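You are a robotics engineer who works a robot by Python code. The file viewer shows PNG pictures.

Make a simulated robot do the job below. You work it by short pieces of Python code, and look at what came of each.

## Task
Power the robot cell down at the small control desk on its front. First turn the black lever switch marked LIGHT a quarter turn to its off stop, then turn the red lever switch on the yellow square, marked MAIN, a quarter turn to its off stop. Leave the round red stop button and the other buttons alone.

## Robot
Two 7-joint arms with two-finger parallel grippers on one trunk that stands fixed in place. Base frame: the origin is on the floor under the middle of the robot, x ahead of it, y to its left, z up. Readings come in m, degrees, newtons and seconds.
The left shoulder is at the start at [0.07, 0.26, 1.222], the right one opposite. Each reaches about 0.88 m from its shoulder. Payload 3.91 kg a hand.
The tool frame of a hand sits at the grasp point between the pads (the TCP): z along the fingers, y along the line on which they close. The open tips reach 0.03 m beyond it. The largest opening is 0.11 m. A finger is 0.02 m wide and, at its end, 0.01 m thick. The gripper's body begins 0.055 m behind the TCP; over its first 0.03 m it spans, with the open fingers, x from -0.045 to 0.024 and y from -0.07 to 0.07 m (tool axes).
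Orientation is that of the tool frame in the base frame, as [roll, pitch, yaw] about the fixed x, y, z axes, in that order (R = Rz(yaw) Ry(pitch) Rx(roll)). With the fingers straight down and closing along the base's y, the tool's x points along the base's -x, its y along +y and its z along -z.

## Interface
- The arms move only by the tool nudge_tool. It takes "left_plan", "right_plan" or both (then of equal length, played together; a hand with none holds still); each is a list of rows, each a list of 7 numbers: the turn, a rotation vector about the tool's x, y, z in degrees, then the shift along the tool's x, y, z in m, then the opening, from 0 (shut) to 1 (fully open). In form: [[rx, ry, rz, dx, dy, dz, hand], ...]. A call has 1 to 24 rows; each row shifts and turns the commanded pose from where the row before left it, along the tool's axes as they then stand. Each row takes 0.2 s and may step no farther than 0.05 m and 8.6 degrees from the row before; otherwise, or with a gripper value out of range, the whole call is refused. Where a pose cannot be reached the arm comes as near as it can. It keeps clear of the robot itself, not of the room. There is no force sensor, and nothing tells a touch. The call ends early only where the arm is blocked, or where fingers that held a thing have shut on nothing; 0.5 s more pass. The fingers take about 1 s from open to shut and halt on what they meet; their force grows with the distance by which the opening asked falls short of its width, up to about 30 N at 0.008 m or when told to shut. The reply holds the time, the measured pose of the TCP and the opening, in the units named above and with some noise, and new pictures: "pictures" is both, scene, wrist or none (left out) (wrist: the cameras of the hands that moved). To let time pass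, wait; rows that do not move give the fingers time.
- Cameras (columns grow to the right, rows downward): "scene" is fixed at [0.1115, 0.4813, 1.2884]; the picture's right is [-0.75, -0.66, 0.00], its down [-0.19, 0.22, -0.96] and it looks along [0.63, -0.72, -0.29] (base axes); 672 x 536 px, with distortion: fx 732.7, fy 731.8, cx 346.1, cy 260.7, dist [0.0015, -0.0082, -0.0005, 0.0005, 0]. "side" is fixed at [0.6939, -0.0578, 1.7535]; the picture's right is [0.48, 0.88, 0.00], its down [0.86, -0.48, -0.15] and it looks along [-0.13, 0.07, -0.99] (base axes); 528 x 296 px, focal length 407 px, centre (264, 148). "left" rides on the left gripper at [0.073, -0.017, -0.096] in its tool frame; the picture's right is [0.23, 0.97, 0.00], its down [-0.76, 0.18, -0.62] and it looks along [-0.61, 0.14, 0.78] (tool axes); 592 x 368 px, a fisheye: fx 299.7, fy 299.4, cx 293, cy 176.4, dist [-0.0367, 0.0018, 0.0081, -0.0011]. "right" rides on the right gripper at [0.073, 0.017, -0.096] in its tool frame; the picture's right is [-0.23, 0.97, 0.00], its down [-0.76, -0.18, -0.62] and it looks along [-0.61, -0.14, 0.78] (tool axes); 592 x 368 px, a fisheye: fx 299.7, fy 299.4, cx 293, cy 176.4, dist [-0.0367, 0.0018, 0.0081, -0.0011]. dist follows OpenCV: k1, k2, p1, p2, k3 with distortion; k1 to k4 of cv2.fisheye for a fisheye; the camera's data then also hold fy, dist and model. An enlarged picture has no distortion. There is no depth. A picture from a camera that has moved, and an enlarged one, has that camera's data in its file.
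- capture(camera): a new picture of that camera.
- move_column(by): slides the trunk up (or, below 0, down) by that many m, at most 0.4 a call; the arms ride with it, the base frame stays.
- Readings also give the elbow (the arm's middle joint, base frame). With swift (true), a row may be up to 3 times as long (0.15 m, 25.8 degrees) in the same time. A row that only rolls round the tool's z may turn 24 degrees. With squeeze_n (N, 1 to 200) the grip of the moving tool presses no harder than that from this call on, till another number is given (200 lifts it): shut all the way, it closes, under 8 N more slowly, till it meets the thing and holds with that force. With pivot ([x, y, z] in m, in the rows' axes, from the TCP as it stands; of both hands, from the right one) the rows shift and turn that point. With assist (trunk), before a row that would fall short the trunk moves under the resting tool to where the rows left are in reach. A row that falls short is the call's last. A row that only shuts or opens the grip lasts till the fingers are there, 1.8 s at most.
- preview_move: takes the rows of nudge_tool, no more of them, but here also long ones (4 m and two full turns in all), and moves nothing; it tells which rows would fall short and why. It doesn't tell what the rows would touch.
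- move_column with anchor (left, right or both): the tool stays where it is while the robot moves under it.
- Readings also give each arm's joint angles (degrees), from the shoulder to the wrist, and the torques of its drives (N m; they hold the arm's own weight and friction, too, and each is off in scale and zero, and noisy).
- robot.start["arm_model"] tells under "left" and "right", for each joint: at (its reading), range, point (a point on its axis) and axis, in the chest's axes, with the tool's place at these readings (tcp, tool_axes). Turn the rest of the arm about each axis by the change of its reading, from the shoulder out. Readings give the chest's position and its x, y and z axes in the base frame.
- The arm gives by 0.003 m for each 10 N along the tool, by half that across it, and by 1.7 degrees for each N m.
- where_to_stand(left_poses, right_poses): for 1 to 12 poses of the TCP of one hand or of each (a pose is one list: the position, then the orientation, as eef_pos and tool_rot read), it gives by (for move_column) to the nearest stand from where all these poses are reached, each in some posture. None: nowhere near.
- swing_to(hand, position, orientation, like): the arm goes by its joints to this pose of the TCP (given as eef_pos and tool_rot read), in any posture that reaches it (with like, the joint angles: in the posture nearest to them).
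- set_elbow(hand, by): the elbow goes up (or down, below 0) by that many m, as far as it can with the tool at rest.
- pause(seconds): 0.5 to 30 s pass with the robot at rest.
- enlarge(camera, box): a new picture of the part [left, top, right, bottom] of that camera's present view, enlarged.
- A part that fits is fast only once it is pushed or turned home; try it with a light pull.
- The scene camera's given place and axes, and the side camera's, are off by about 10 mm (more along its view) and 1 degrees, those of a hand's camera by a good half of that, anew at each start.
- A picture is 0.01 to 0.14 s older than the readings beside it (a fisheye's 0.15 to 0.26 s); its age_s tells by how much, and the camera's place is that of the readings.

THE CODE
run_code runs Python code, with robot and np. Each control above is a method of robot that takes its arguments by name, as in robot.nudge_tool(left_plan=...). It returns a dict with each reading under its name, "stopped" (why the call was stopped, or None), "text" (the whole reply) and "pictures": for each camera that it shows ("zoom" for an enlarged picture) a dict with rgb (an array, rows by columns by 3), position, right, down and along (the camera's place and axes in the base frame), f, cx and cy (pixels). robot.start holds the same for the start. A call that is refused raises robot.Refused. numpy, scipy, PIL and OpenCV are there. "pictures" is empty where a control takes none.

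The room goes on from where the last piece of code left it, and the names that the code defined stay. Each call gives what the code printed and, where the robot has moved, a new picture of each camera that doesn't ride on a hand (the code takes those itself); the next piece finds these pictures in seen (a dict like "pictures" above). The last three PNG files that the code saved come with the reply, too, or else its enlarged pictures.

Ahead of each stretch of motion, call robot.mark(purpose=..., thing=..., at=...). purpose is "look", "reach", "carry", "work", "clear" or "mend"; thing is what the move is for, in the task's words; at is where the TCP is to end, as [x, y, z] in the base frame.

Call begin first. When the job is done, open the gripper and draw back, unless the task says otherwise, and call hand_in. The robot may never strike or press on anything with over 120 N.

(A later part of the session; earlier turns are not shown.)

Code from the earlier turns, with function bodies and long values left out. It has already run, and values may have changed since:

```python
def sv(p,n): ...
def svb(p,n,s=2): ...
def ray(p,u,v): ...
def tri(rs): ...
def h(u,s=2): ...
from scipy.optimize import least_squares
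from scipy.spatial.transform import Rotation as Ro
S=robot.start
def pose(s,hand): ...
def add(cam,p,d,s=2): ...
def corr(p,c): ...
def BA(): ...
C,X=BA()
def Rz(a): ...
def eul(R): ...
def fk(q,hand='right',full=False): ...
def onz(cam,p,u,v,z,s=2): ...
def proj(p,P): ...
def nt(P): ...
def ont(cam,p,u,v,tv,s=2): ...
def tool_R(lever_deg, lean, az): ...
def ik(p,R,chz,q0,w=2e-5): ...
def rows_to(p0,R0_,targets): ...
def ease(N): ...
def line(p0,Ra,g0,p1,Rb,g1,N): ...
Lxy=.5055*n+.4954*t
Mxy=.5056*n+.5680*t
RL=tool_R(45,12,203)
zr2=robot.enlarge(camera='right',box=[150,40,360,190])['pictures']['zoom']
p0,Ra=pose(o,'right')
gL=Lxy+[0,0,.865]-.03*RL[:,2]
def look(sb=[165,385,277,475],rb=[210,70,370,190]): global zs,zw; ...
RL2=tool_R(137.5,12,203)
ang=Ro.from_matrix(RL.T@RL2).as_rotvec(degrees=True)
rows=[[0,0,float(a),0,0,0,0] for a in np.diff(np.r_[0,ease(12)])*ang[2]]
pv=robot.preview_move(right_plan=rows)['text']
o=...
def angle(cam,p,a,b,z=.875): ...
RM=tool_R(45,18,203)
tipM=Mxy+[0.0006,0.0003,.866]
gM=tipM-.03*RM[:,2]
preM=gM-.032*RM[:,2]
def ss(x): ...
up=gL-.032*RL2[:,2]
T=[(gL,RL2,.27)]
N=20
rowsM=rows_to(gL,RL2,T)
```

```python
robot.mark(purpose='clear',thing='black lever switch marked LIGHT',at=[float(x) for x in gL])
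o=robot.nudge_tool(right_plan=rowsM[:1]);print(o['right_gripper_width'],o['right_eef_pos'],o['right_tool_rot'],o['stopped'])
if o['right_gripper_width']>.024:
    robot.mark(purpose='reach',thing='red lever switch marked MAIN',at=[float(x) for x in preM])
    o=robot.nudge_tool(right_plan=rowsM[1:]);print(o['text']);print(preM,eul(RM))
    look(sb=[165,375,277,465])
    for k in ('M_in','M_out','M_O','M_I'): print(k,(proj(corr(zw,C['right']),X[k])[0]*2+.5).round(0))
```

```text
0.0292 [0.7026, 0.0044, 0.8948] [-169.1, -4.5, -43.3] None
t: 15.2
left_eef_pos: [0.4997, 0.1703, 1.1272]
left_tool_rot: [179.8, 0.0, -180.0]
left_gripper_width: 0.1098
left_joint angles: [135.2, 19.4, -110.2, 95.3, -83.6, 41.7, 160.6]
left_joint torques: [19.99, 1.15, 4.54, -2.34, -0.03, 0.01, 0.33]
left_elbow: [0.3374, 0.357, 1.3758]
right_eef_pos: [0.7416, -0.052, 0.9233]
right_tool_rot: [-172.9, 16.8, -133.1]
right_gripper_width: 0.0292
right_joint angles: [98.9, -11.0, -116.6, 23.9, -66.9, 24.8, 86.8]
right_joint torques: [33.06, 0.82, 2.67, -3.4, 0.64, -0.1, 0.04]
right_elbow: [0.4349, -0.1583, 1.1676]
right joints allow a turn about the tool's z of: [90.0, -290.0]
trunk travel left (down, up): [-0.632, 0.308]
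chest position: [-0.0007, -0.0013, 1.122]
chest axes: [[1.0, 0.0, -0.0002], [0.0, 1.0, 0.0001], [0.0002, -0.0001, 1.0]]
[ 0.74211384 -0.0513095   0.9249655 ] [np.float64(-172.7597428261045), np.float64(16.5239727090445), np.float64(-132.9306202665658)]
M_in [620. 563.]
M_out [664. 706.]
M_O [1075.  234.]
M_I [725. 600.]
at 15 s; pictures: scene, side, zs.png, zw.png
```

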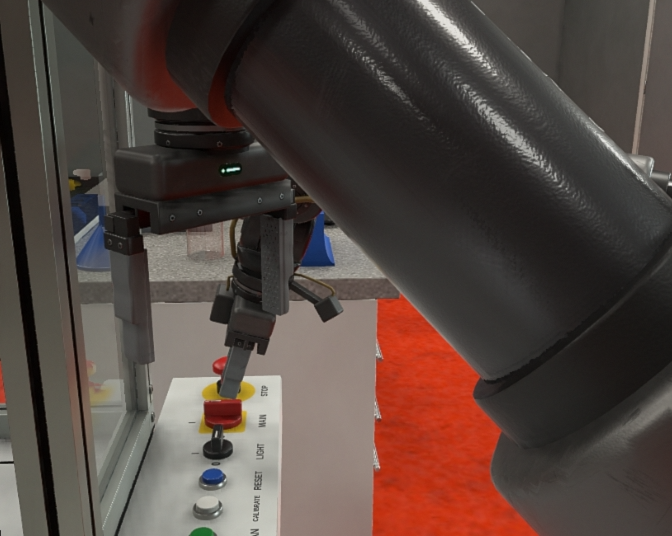

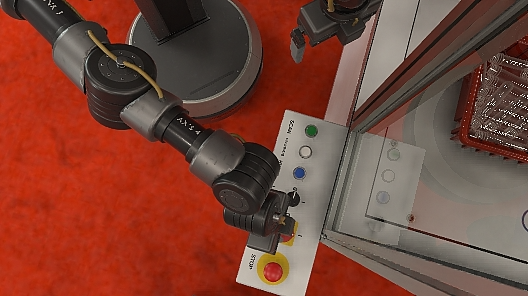

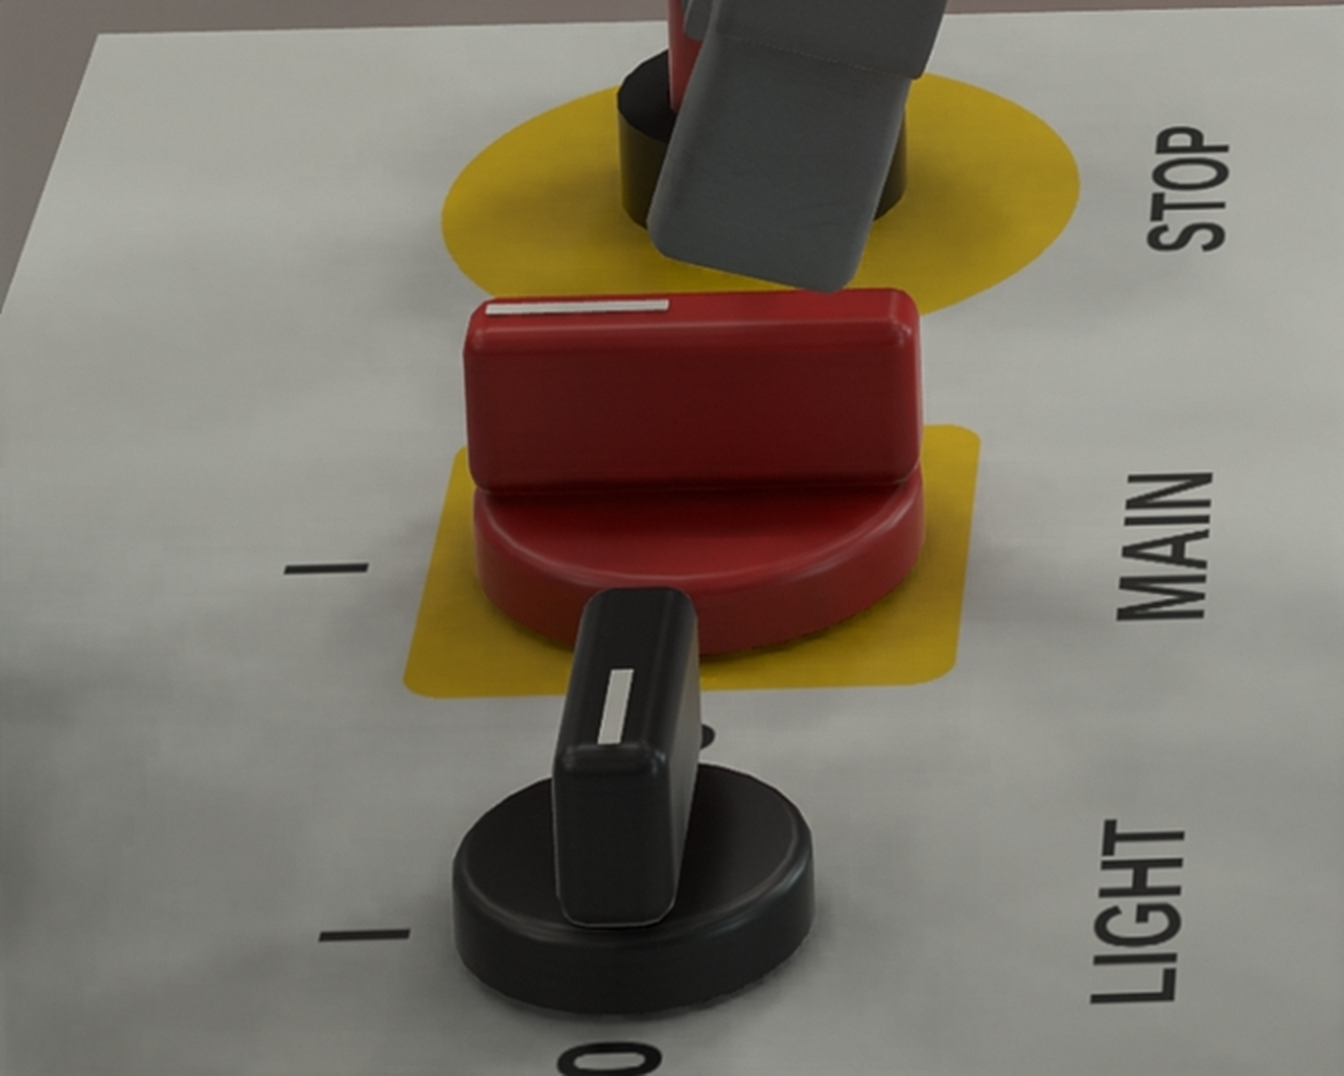

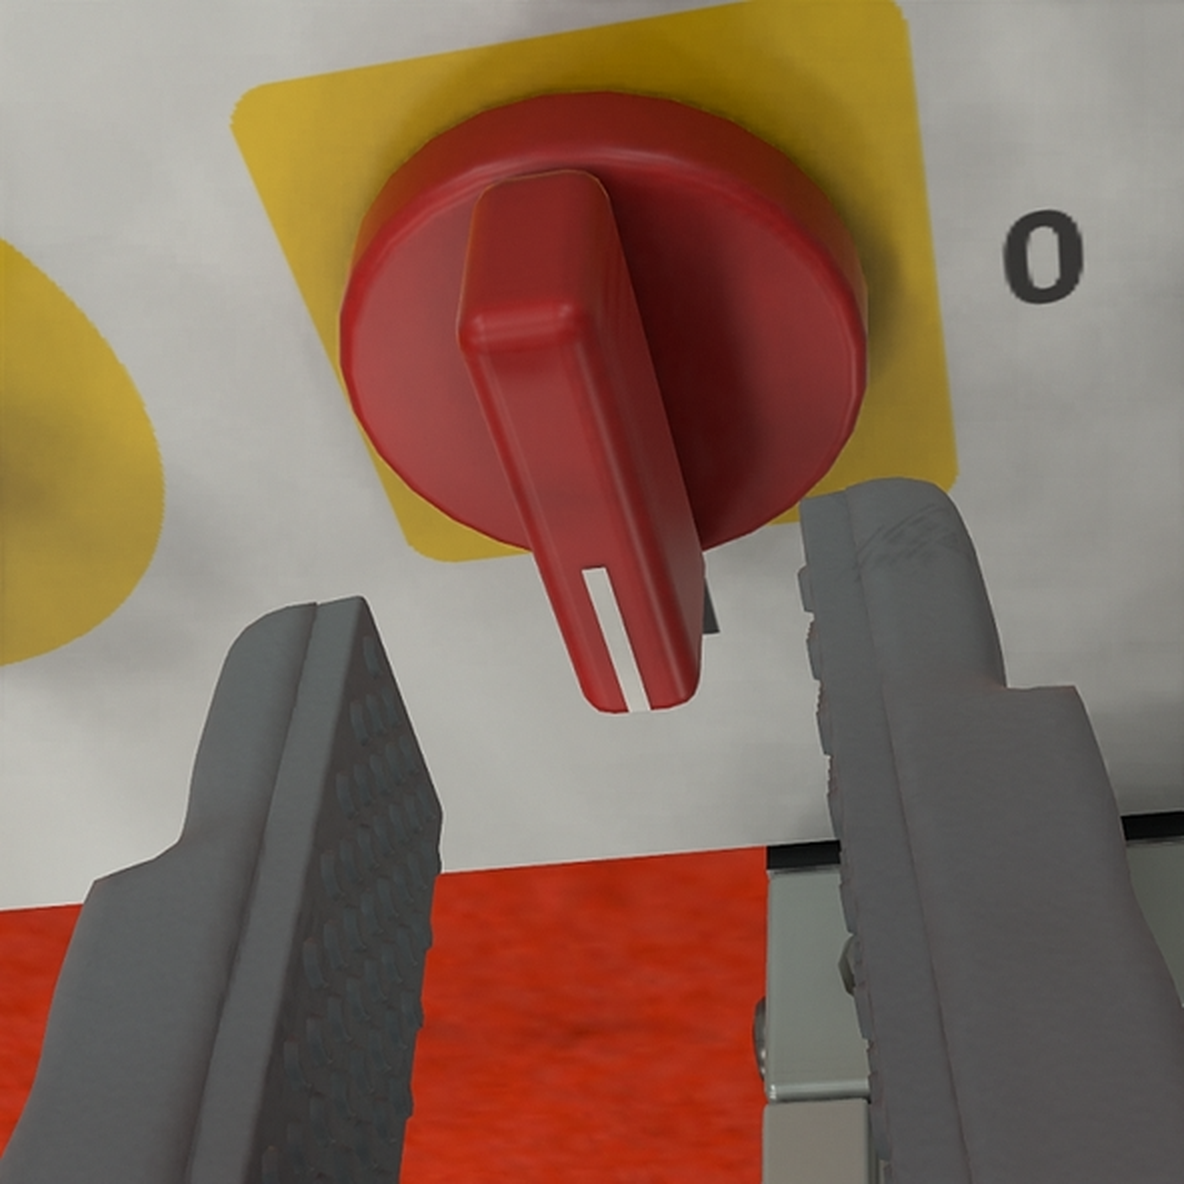

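```python
print('LIGHT',angle('scene',zs,(622,670),(608.5,743)))
p,R=pose(o,'right')
def fit(p,R,wobs,sobs):
    def f(d):
        q=corr(zw,C['right']);q['position']=q['position']+d;r=[]
        for P,uv in wobs: r+=list((proj(q,P)[0]*2+.5-uv)/14)
        for Pt,uv in sobs: r+=list((proj(corr(zs,C['scene']),p+d+R@Pt)[0]*2+.5-uv)/10)
        return r
    s=least_squares(f,np.zeros(3),x_scale=1e-3);print(np.round(s.fun,2));return s.x
d=fit(p,R,[(X['M_in'],(594,568)),(X['M_out'],(639,711)),(X['M_O'],(1043,257))],[([0,.0146+.009,.03],(746,274))])
print(d, 'tool-frame move',R.T@(gM-(p+d)))
for sy in (1,-1): print((proj(corr(zw,C['right']),p+R@[.01,sy*.0146,.03])[0]*2+.5).round(0))
print('M_in in tool',R.T@(X['M_in']-p-d),nt(X['M_in']),nt(X['M_out']))
```

```text
LIGHT (np.float64(135.2906536438167), array([0.5054, 0.4939, 0.875 ]), array([0.5054, 0.4803, 0.875 ]))
[-0.06 -0.08 -0.01 -0.16  0.21 -1.22  1.    0.85]
[-0.00201309  0.00132972  0.00043346] tool-frame move [-0.00142062 -0.00241656  0.03147261]
[807. 469.]
[382. 561.]
M_in in tool [-0.00577187 -0.00383279  0.05303607] [0.5081 0.5685 0.8755] [0.5264 0.5687 0.8752]
at 15 s; pictures: none, as the robot has not moved
```

```python
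pS,RS=pose(S,'right');cS=S['pictures']['right']
def tcam(z):
    q=dict(z);q['position']=np.array([.073,.017,-.096])
    for k in ('right','down','along'): q[k]=RS.T@cS[k]
    return corr(q,C['right'])
print({k:(RS.T@cS[k]).round(4) for k in ('right','down','along')},{k:(R.T@zw[k]).round(4) for k in ('right','down','along')},R.T@(zw['position']-p))
for z,w in ((zw,.0146),(zr2,.019)):
    for P in ([.01,w,.03],[.01,-w,.03],[-.01,-w,.03]): print((proj(tcam(z),np.array(P))[0]*2+.5).round(0))
tips=[([.01,.0146,.03],(802,499)),([.01,-.0146,.03],(362,596)),([-.01,-.0146,.03],(442,812))]
wobs=[(X['M_in'],(594,568)),(X['M_out'],(639,711)),(X['M_O'],(1043,257))]
def f(x):
    q=tcam(zw);q['position']=q['position']+x[3:];r=[]
    for P,uv in tips: r+=list((proj(q,np.array(P))[0]*2+.5-uv)/6)
    for P,uv in wobs: r+=list((proj(q,R.T@(P-p-x[:3]))[0]*2+.5-uv)/6)
    r+=list((proj(corr(zs,C['scene']),p+x[:3]+R@[0,.0236,.03])[0]*2+.5-(746,274))/5)
    return r+list(x[3:]/.003)
s=least_squares(f,np.zeros(6),x_scale=1e-3);print(s.x.round(4),s.fun.round(1))
mv=R.T@(gM-p-s.x[:3]);print(mv)
```

```text
{'right': array([-0.226 ,  0.9741,  0.0029]), 'down': array([-0.7614, -0.1749, -0.6242]), 'along': array([-0.6076, -0.1433,  0.7813])} {'right': array([-0.2262,  0.974 , -0.0013]), 'down': array([-0.7617, -0.1776, -0.623 ]), 'along': array([-0.6071, -0.1399,  0.7822])} [ 0.07245941  0.01571851 -0.0953737 ]
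[797. 474.]
[375. 564.]
[456. 798.]
[1001.  614.]
[615. 697.]
[675. 860.]
[-0.0006  0.0012  0.001   0.0013  0.0008  0.0008] [-2.1 -0.1  1.1 -1.4  1.3  1.4 -0.3  1.  -0.2  0.6  0.3 -1.5  0.2 -0.3
  0.4  0.3  0.3]
[-0.00037071 -0.00128259  0.03164798]
at 15 s; pictures: none, as the robot has not moved
```

```python
mv=np.array([-.0007,-.0015,.0316])
robot.mark(purpose='reach',thing='red lever switch marked MAIN',at=[float(x) for x in gM])
rows=[[0,0,0]+[float(x) for x in mv*a]+[.27] for a in np.diff(np.r_[0,ease(5)])]+[[0,0,0,0,0,0,.27],[0,0,0,0,0,0,0]]
o=robot.nudge_tool(right_plan=rows,squeeze_n=30);print(o['text']);print(gM)
look(sb=[165,375,277,465])
RM2=tool_R(138,18,203);angM=Ro.from_matrix(RM.T@RM2).as_rotvec(degrees=True);print(angM)
rowsT=[[0,0,float(a),0,0,0,0] for a in np.diff(np.r_[0,ease(12)])*angM[2]]
print(robot.preview_move(right_plan=rowsT)['text'])
```

```text
t: 17.3
left_eef_pos: [0.4988, 0.1718, 1.127]
left_tool_rot: [179.8, 0.0, -180.0]
left_gripper_width: 0.1098
left_joint angles: [135.3, 19.3, -110.2, 95.2, -83.6, 41.8, 160.5]
left_joint torques: [19.95, 1.14, 3.74, -2.58, -0.02, 0.05, 0.27]
left_elbow: [0.3365, 0.3574, 1.3742]
right_eef_pos: [0.7516, -0.0474, 0.8946]
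right_tool_rot: [-173.2, 16.8, -133.0]
right_gripper_width: 0.012
right_joint angles: [96.1, -14.4, -131.6, 19.9, -57.3, 36.6, 94.4]
right_joint torques: [32.54, 0.58, 1.55, -4.75, 0.27, 0.1, 0.02]
right_elbow: [0.4305, -0.1434, 1.137]
right joints allow a turn about the tool's z of: [80.0, -290.0]
trunk travel left (down, up): [-0.632, 0.308]
chest position: [0.0001, 0.0003, 1.1202]
chest axes: [[1.0, 0.0, -0.0004], [0.0, 1.0, -0.0001], [0.0004, 0.0001, 1.0]]
[ 0.75121629 -0.04744574  0.8945317 ]
[-4.07337214e-16  9.38864789e-16 -9.08998909e+01]
every row is in reach
at 17 s; pictures: scene, side, zs.png, zw.png
```

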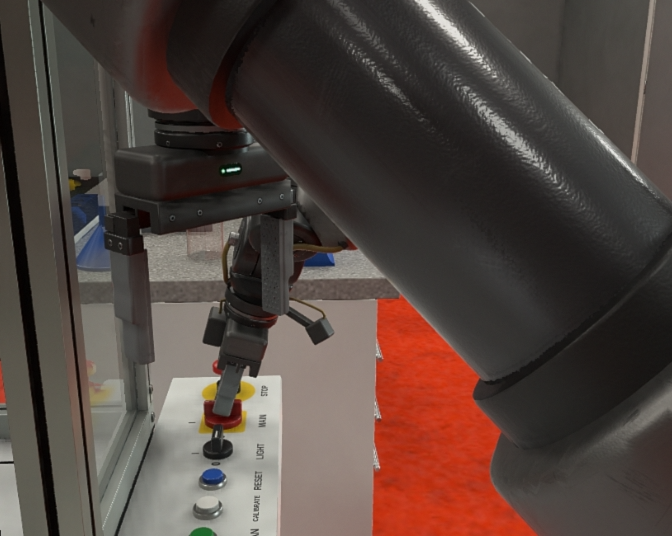

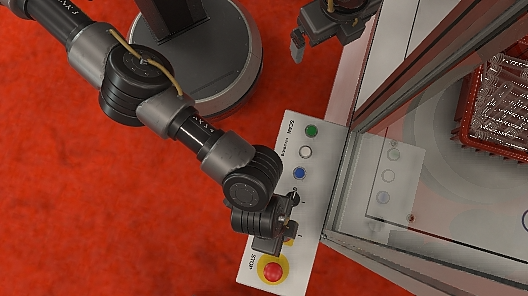

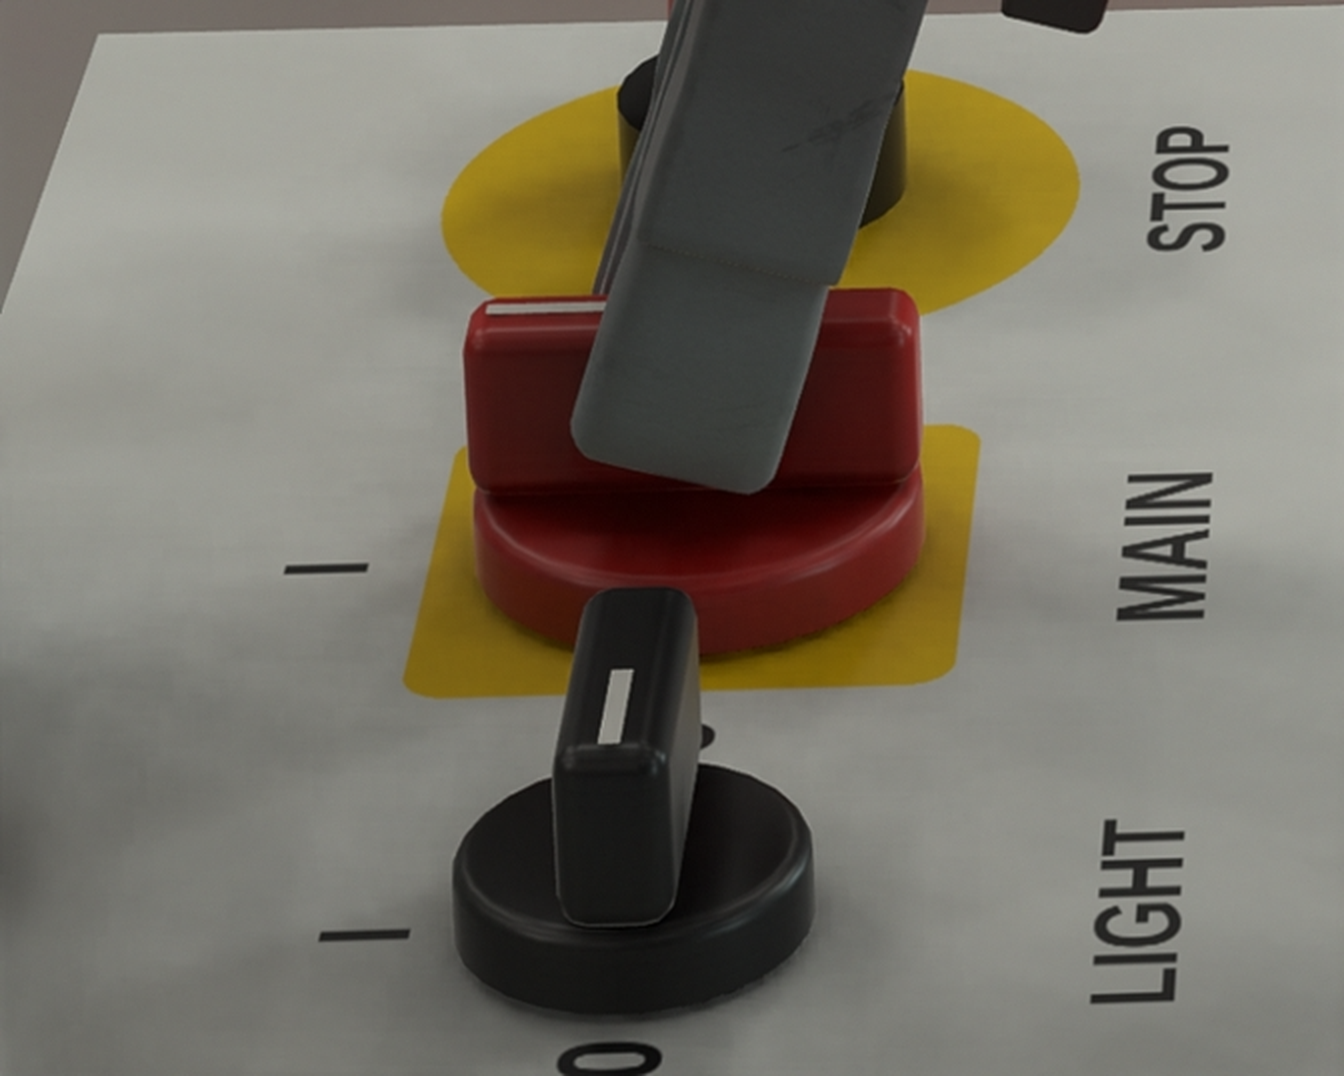

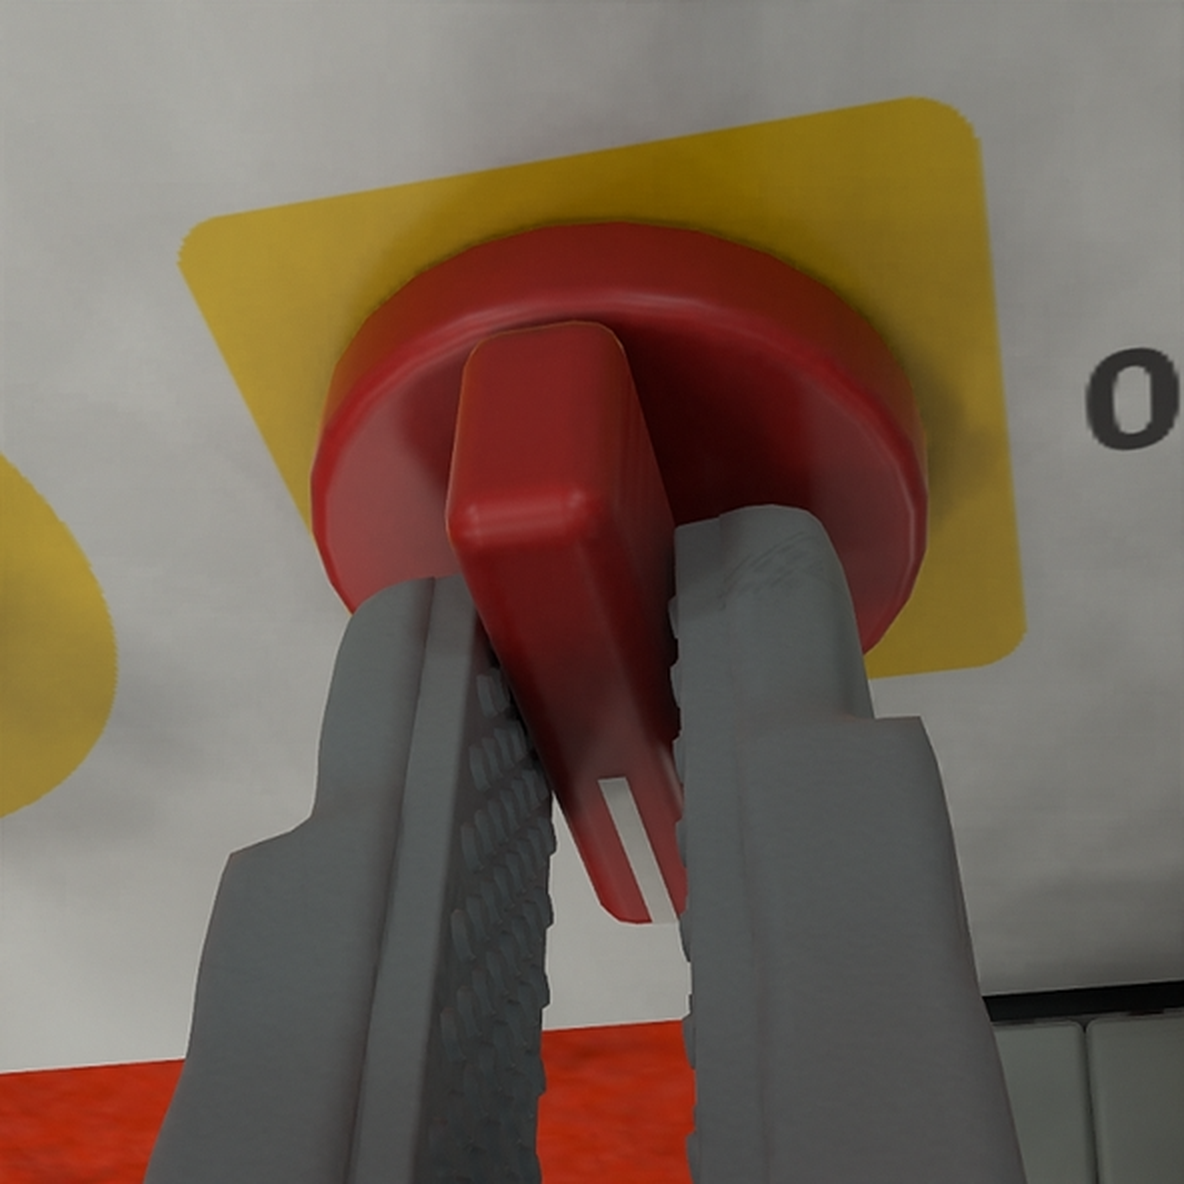

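```python
robot.mark(purpose='work',thing='red lever switch marked MAIN',at=[float(x) for x in gM])
o=robot.nudge_tool(right_plan=rowsT);print(o['text'])
look(sb=[165,375,277,465])
```

```text
t: 20.2
left_eef_pos: [0.4989, 0.1723, 1.1268]
left_tool_rot: [179.8, 0.0, -180.0]
left_gripper_width: 0.1098
left_joint angles: [135.2, 19.4, -110.1, 95.3, -83.6, 41.7, 160.6]
left_joint torques: [20.78, 1.17, 5.06, -2.1, 0.03, 0.05, 0.17]
left_elbow: [0.3362, 0.3583, 1.3763]
right_eef_pos: [0.7513, -0.047, 0.8943]
right_tool_rot: [-163.6, -6.4, -44.9]
right_gripper_width: 0.0141
right_joint angles: [100.2, -11.9, -139.7, 32.3, -46.0, 38.7, 18.2]
right_joint torques: [33.39, 1.58, 1.59, -5.37, 0.11, -0.15, -0.55]
right_elbow: [0.4369, -0.1641, 1.1602]
right joints allow a turn about the tool's z of: [170.0, -200.0]
trunk travel left (down, up): [-0.632, 0.308]
chest position: [0.0001, 0.0008, 1.1207]
chest axes: [[1.0, 0.0, -0.0005], [0.0, 1.0, -0.0007], [0.0005, 0.0007, 1.0]]
at 20 s; pictures: scene, side, zs.png, zw.png
```

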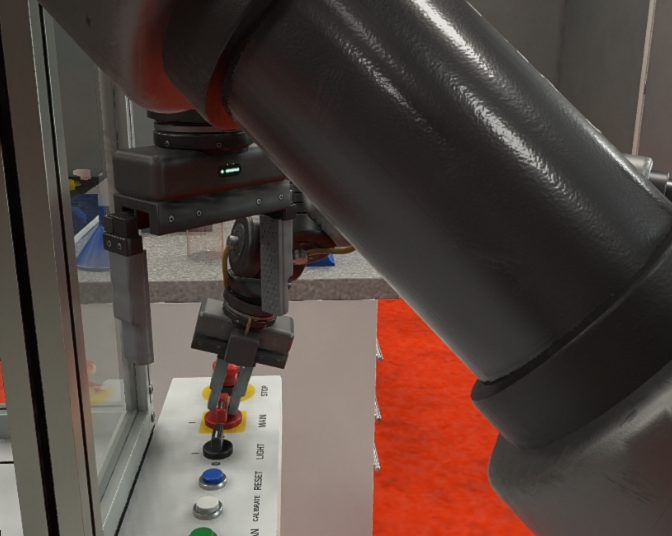

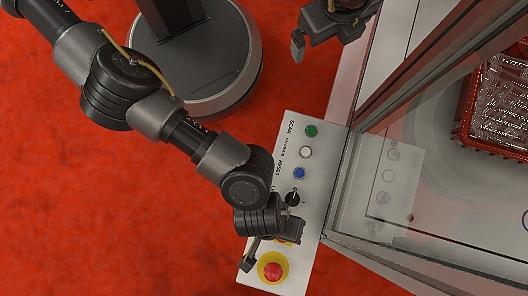

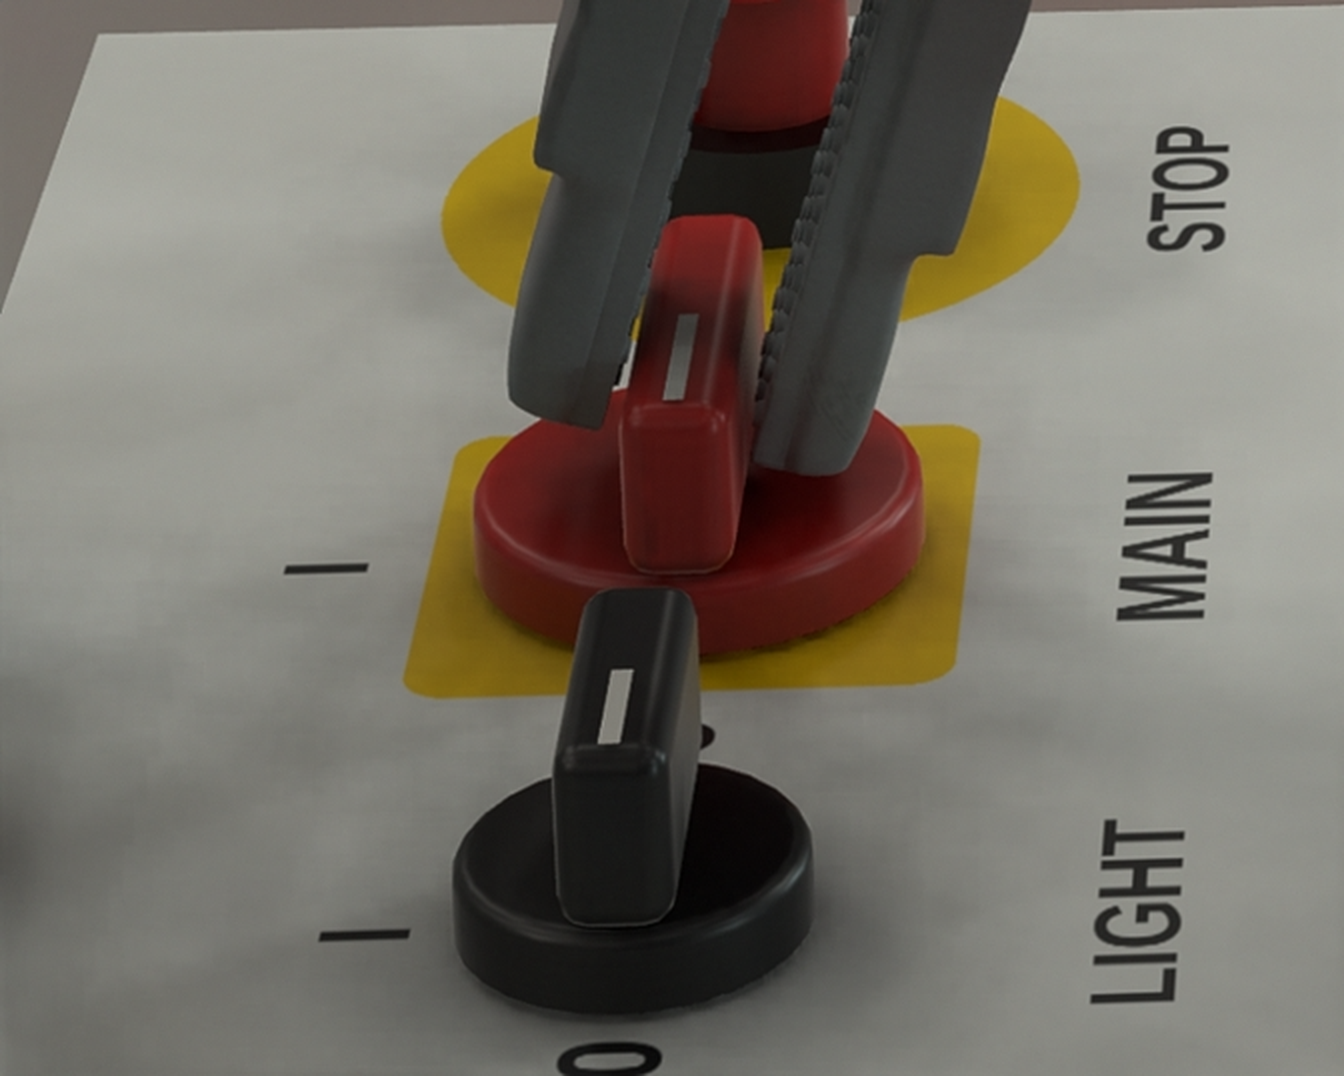

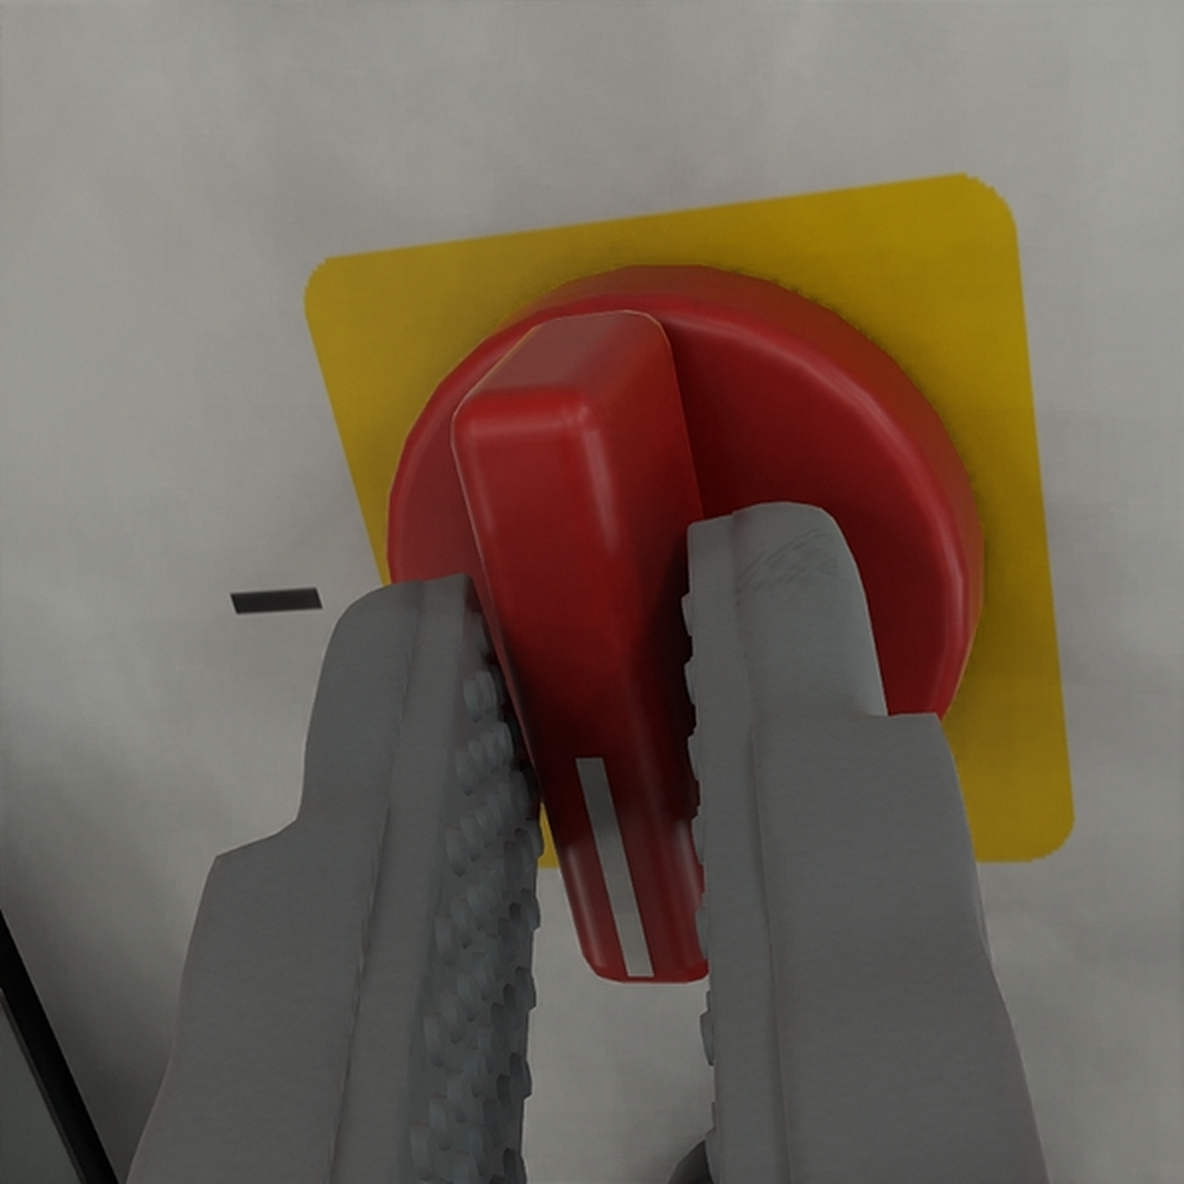

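```python
aM=angle('scene',zs,(688.5,315),(673.5,399));print(aM,angle('right',zw,(589,758),(640,976)))
end=np.array([.62,-.165,1.0]);up=gM-.04*RM2[:,2]
T=[];N=13
for i in range(1,N+1):
    a=ss(i/5);b=ss((i-2.5)/(N-2.5))
    T.append((gM+(up-gM)*a+(end-up)*b,RM2,float(.25+.75*ss((i-4)/7))))
rows=rows_to(gM,RM2,T)
pv=robot.preview_move(right_plan=rows)['text'];print(pv)
if abs(aM[0]-135)<2 and 'every row' in pv:
    robot.mark(purpose='clear',thing='red lever switch marked MAIN',at=[float(x) for x in end])
    o=robot.nudge_tool(right_plan=[[0,0,0,0,0,0,.25]]+rows);print(o['text'])
    za=robot.enlarge(camera='side',box=[255,185,335,250])['pictures']['zoom'];svb(za,'za.png')
    zb=robot.enlarge(camera='scene',box=[150,345,310,505])['pictures']['zoom'];sv(zb,'zb.png')
```

```text
(np.float64(135.4525098982181), array([0.5057, 0.5667, 0.875 ]), array([0.5056, 0.5484, 0.875 ])) (np.float64(135.18211996386455), array([0.5053, 0.5646, 0.875 ]), array([0.5052, 0.5467, 0.875 ]))
every row is in reach
t: 23.5
left_eef_pos: [0.4986, 0.1715, 1.1271]
left_tool_rot: [179.8, 0.0, -180.0]
left_gripper_width: 0.1098
left_joint angles: [135.3, 19.3, -110.2, 95.2, -83.7, 41.8, 160.5]
left_joint torques: [20.22, 1.14, 4.57, -2.52, -0.09, -0.02, 0.28]
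left_elbow: [0.3373, 0.3578, 1.3742]
right_eef_pos: [0.6213, -0.1657, 1.0002]
right_tool_rot: [-163.2, -7.1, -44.0]
right_gripper_width: 0.1095
right_joint angles: [118.2, 22.8, -113.4, 91.7, -63.9, 12.6, 23.8]
right_joint torques: [28.06, -1.67, 6.5, -3.7, 0.36, -0.15, 0.04]
right_elbow: [0.3923, -0.3824, 1.2837]
right joints allow a turn about the tool's z of: [150.0, -210.0]
trunk travel left (down, up): [-0.632, 0.308]
chest position: [-0.0002, 0.0, 1.1203]
chest axes: [[1.0, 0.0, -0.0002], [0.0, 1.0, 0.0001], [0.0002, -0.0001, 1.0]]
at 24 s; pictures: scene, side, za.png, zb.png
```

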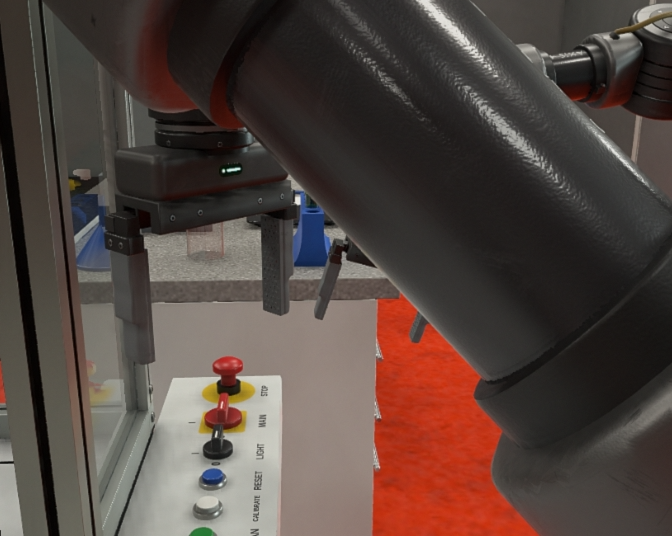

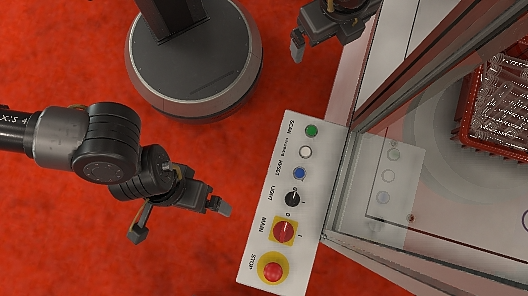

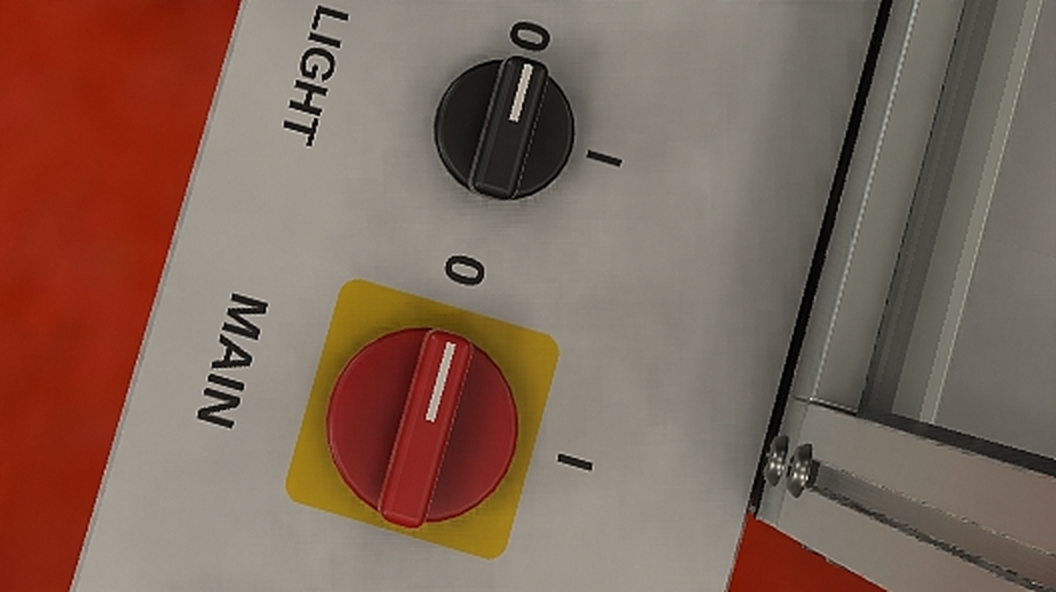

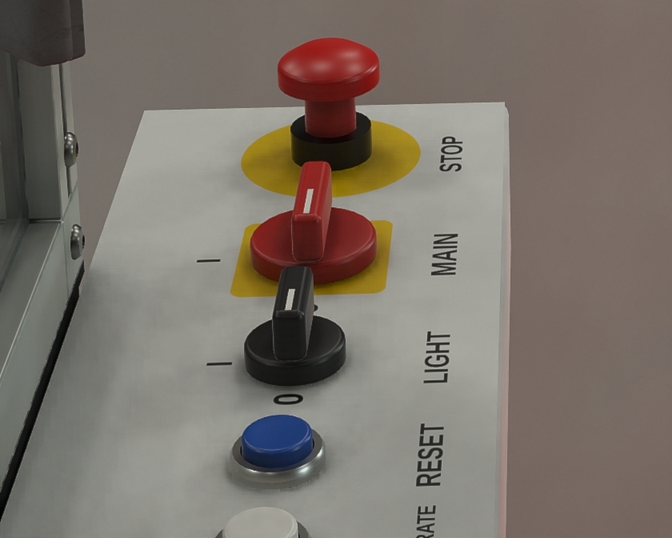

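Request:
hand_in()

```text
Handed in.
```

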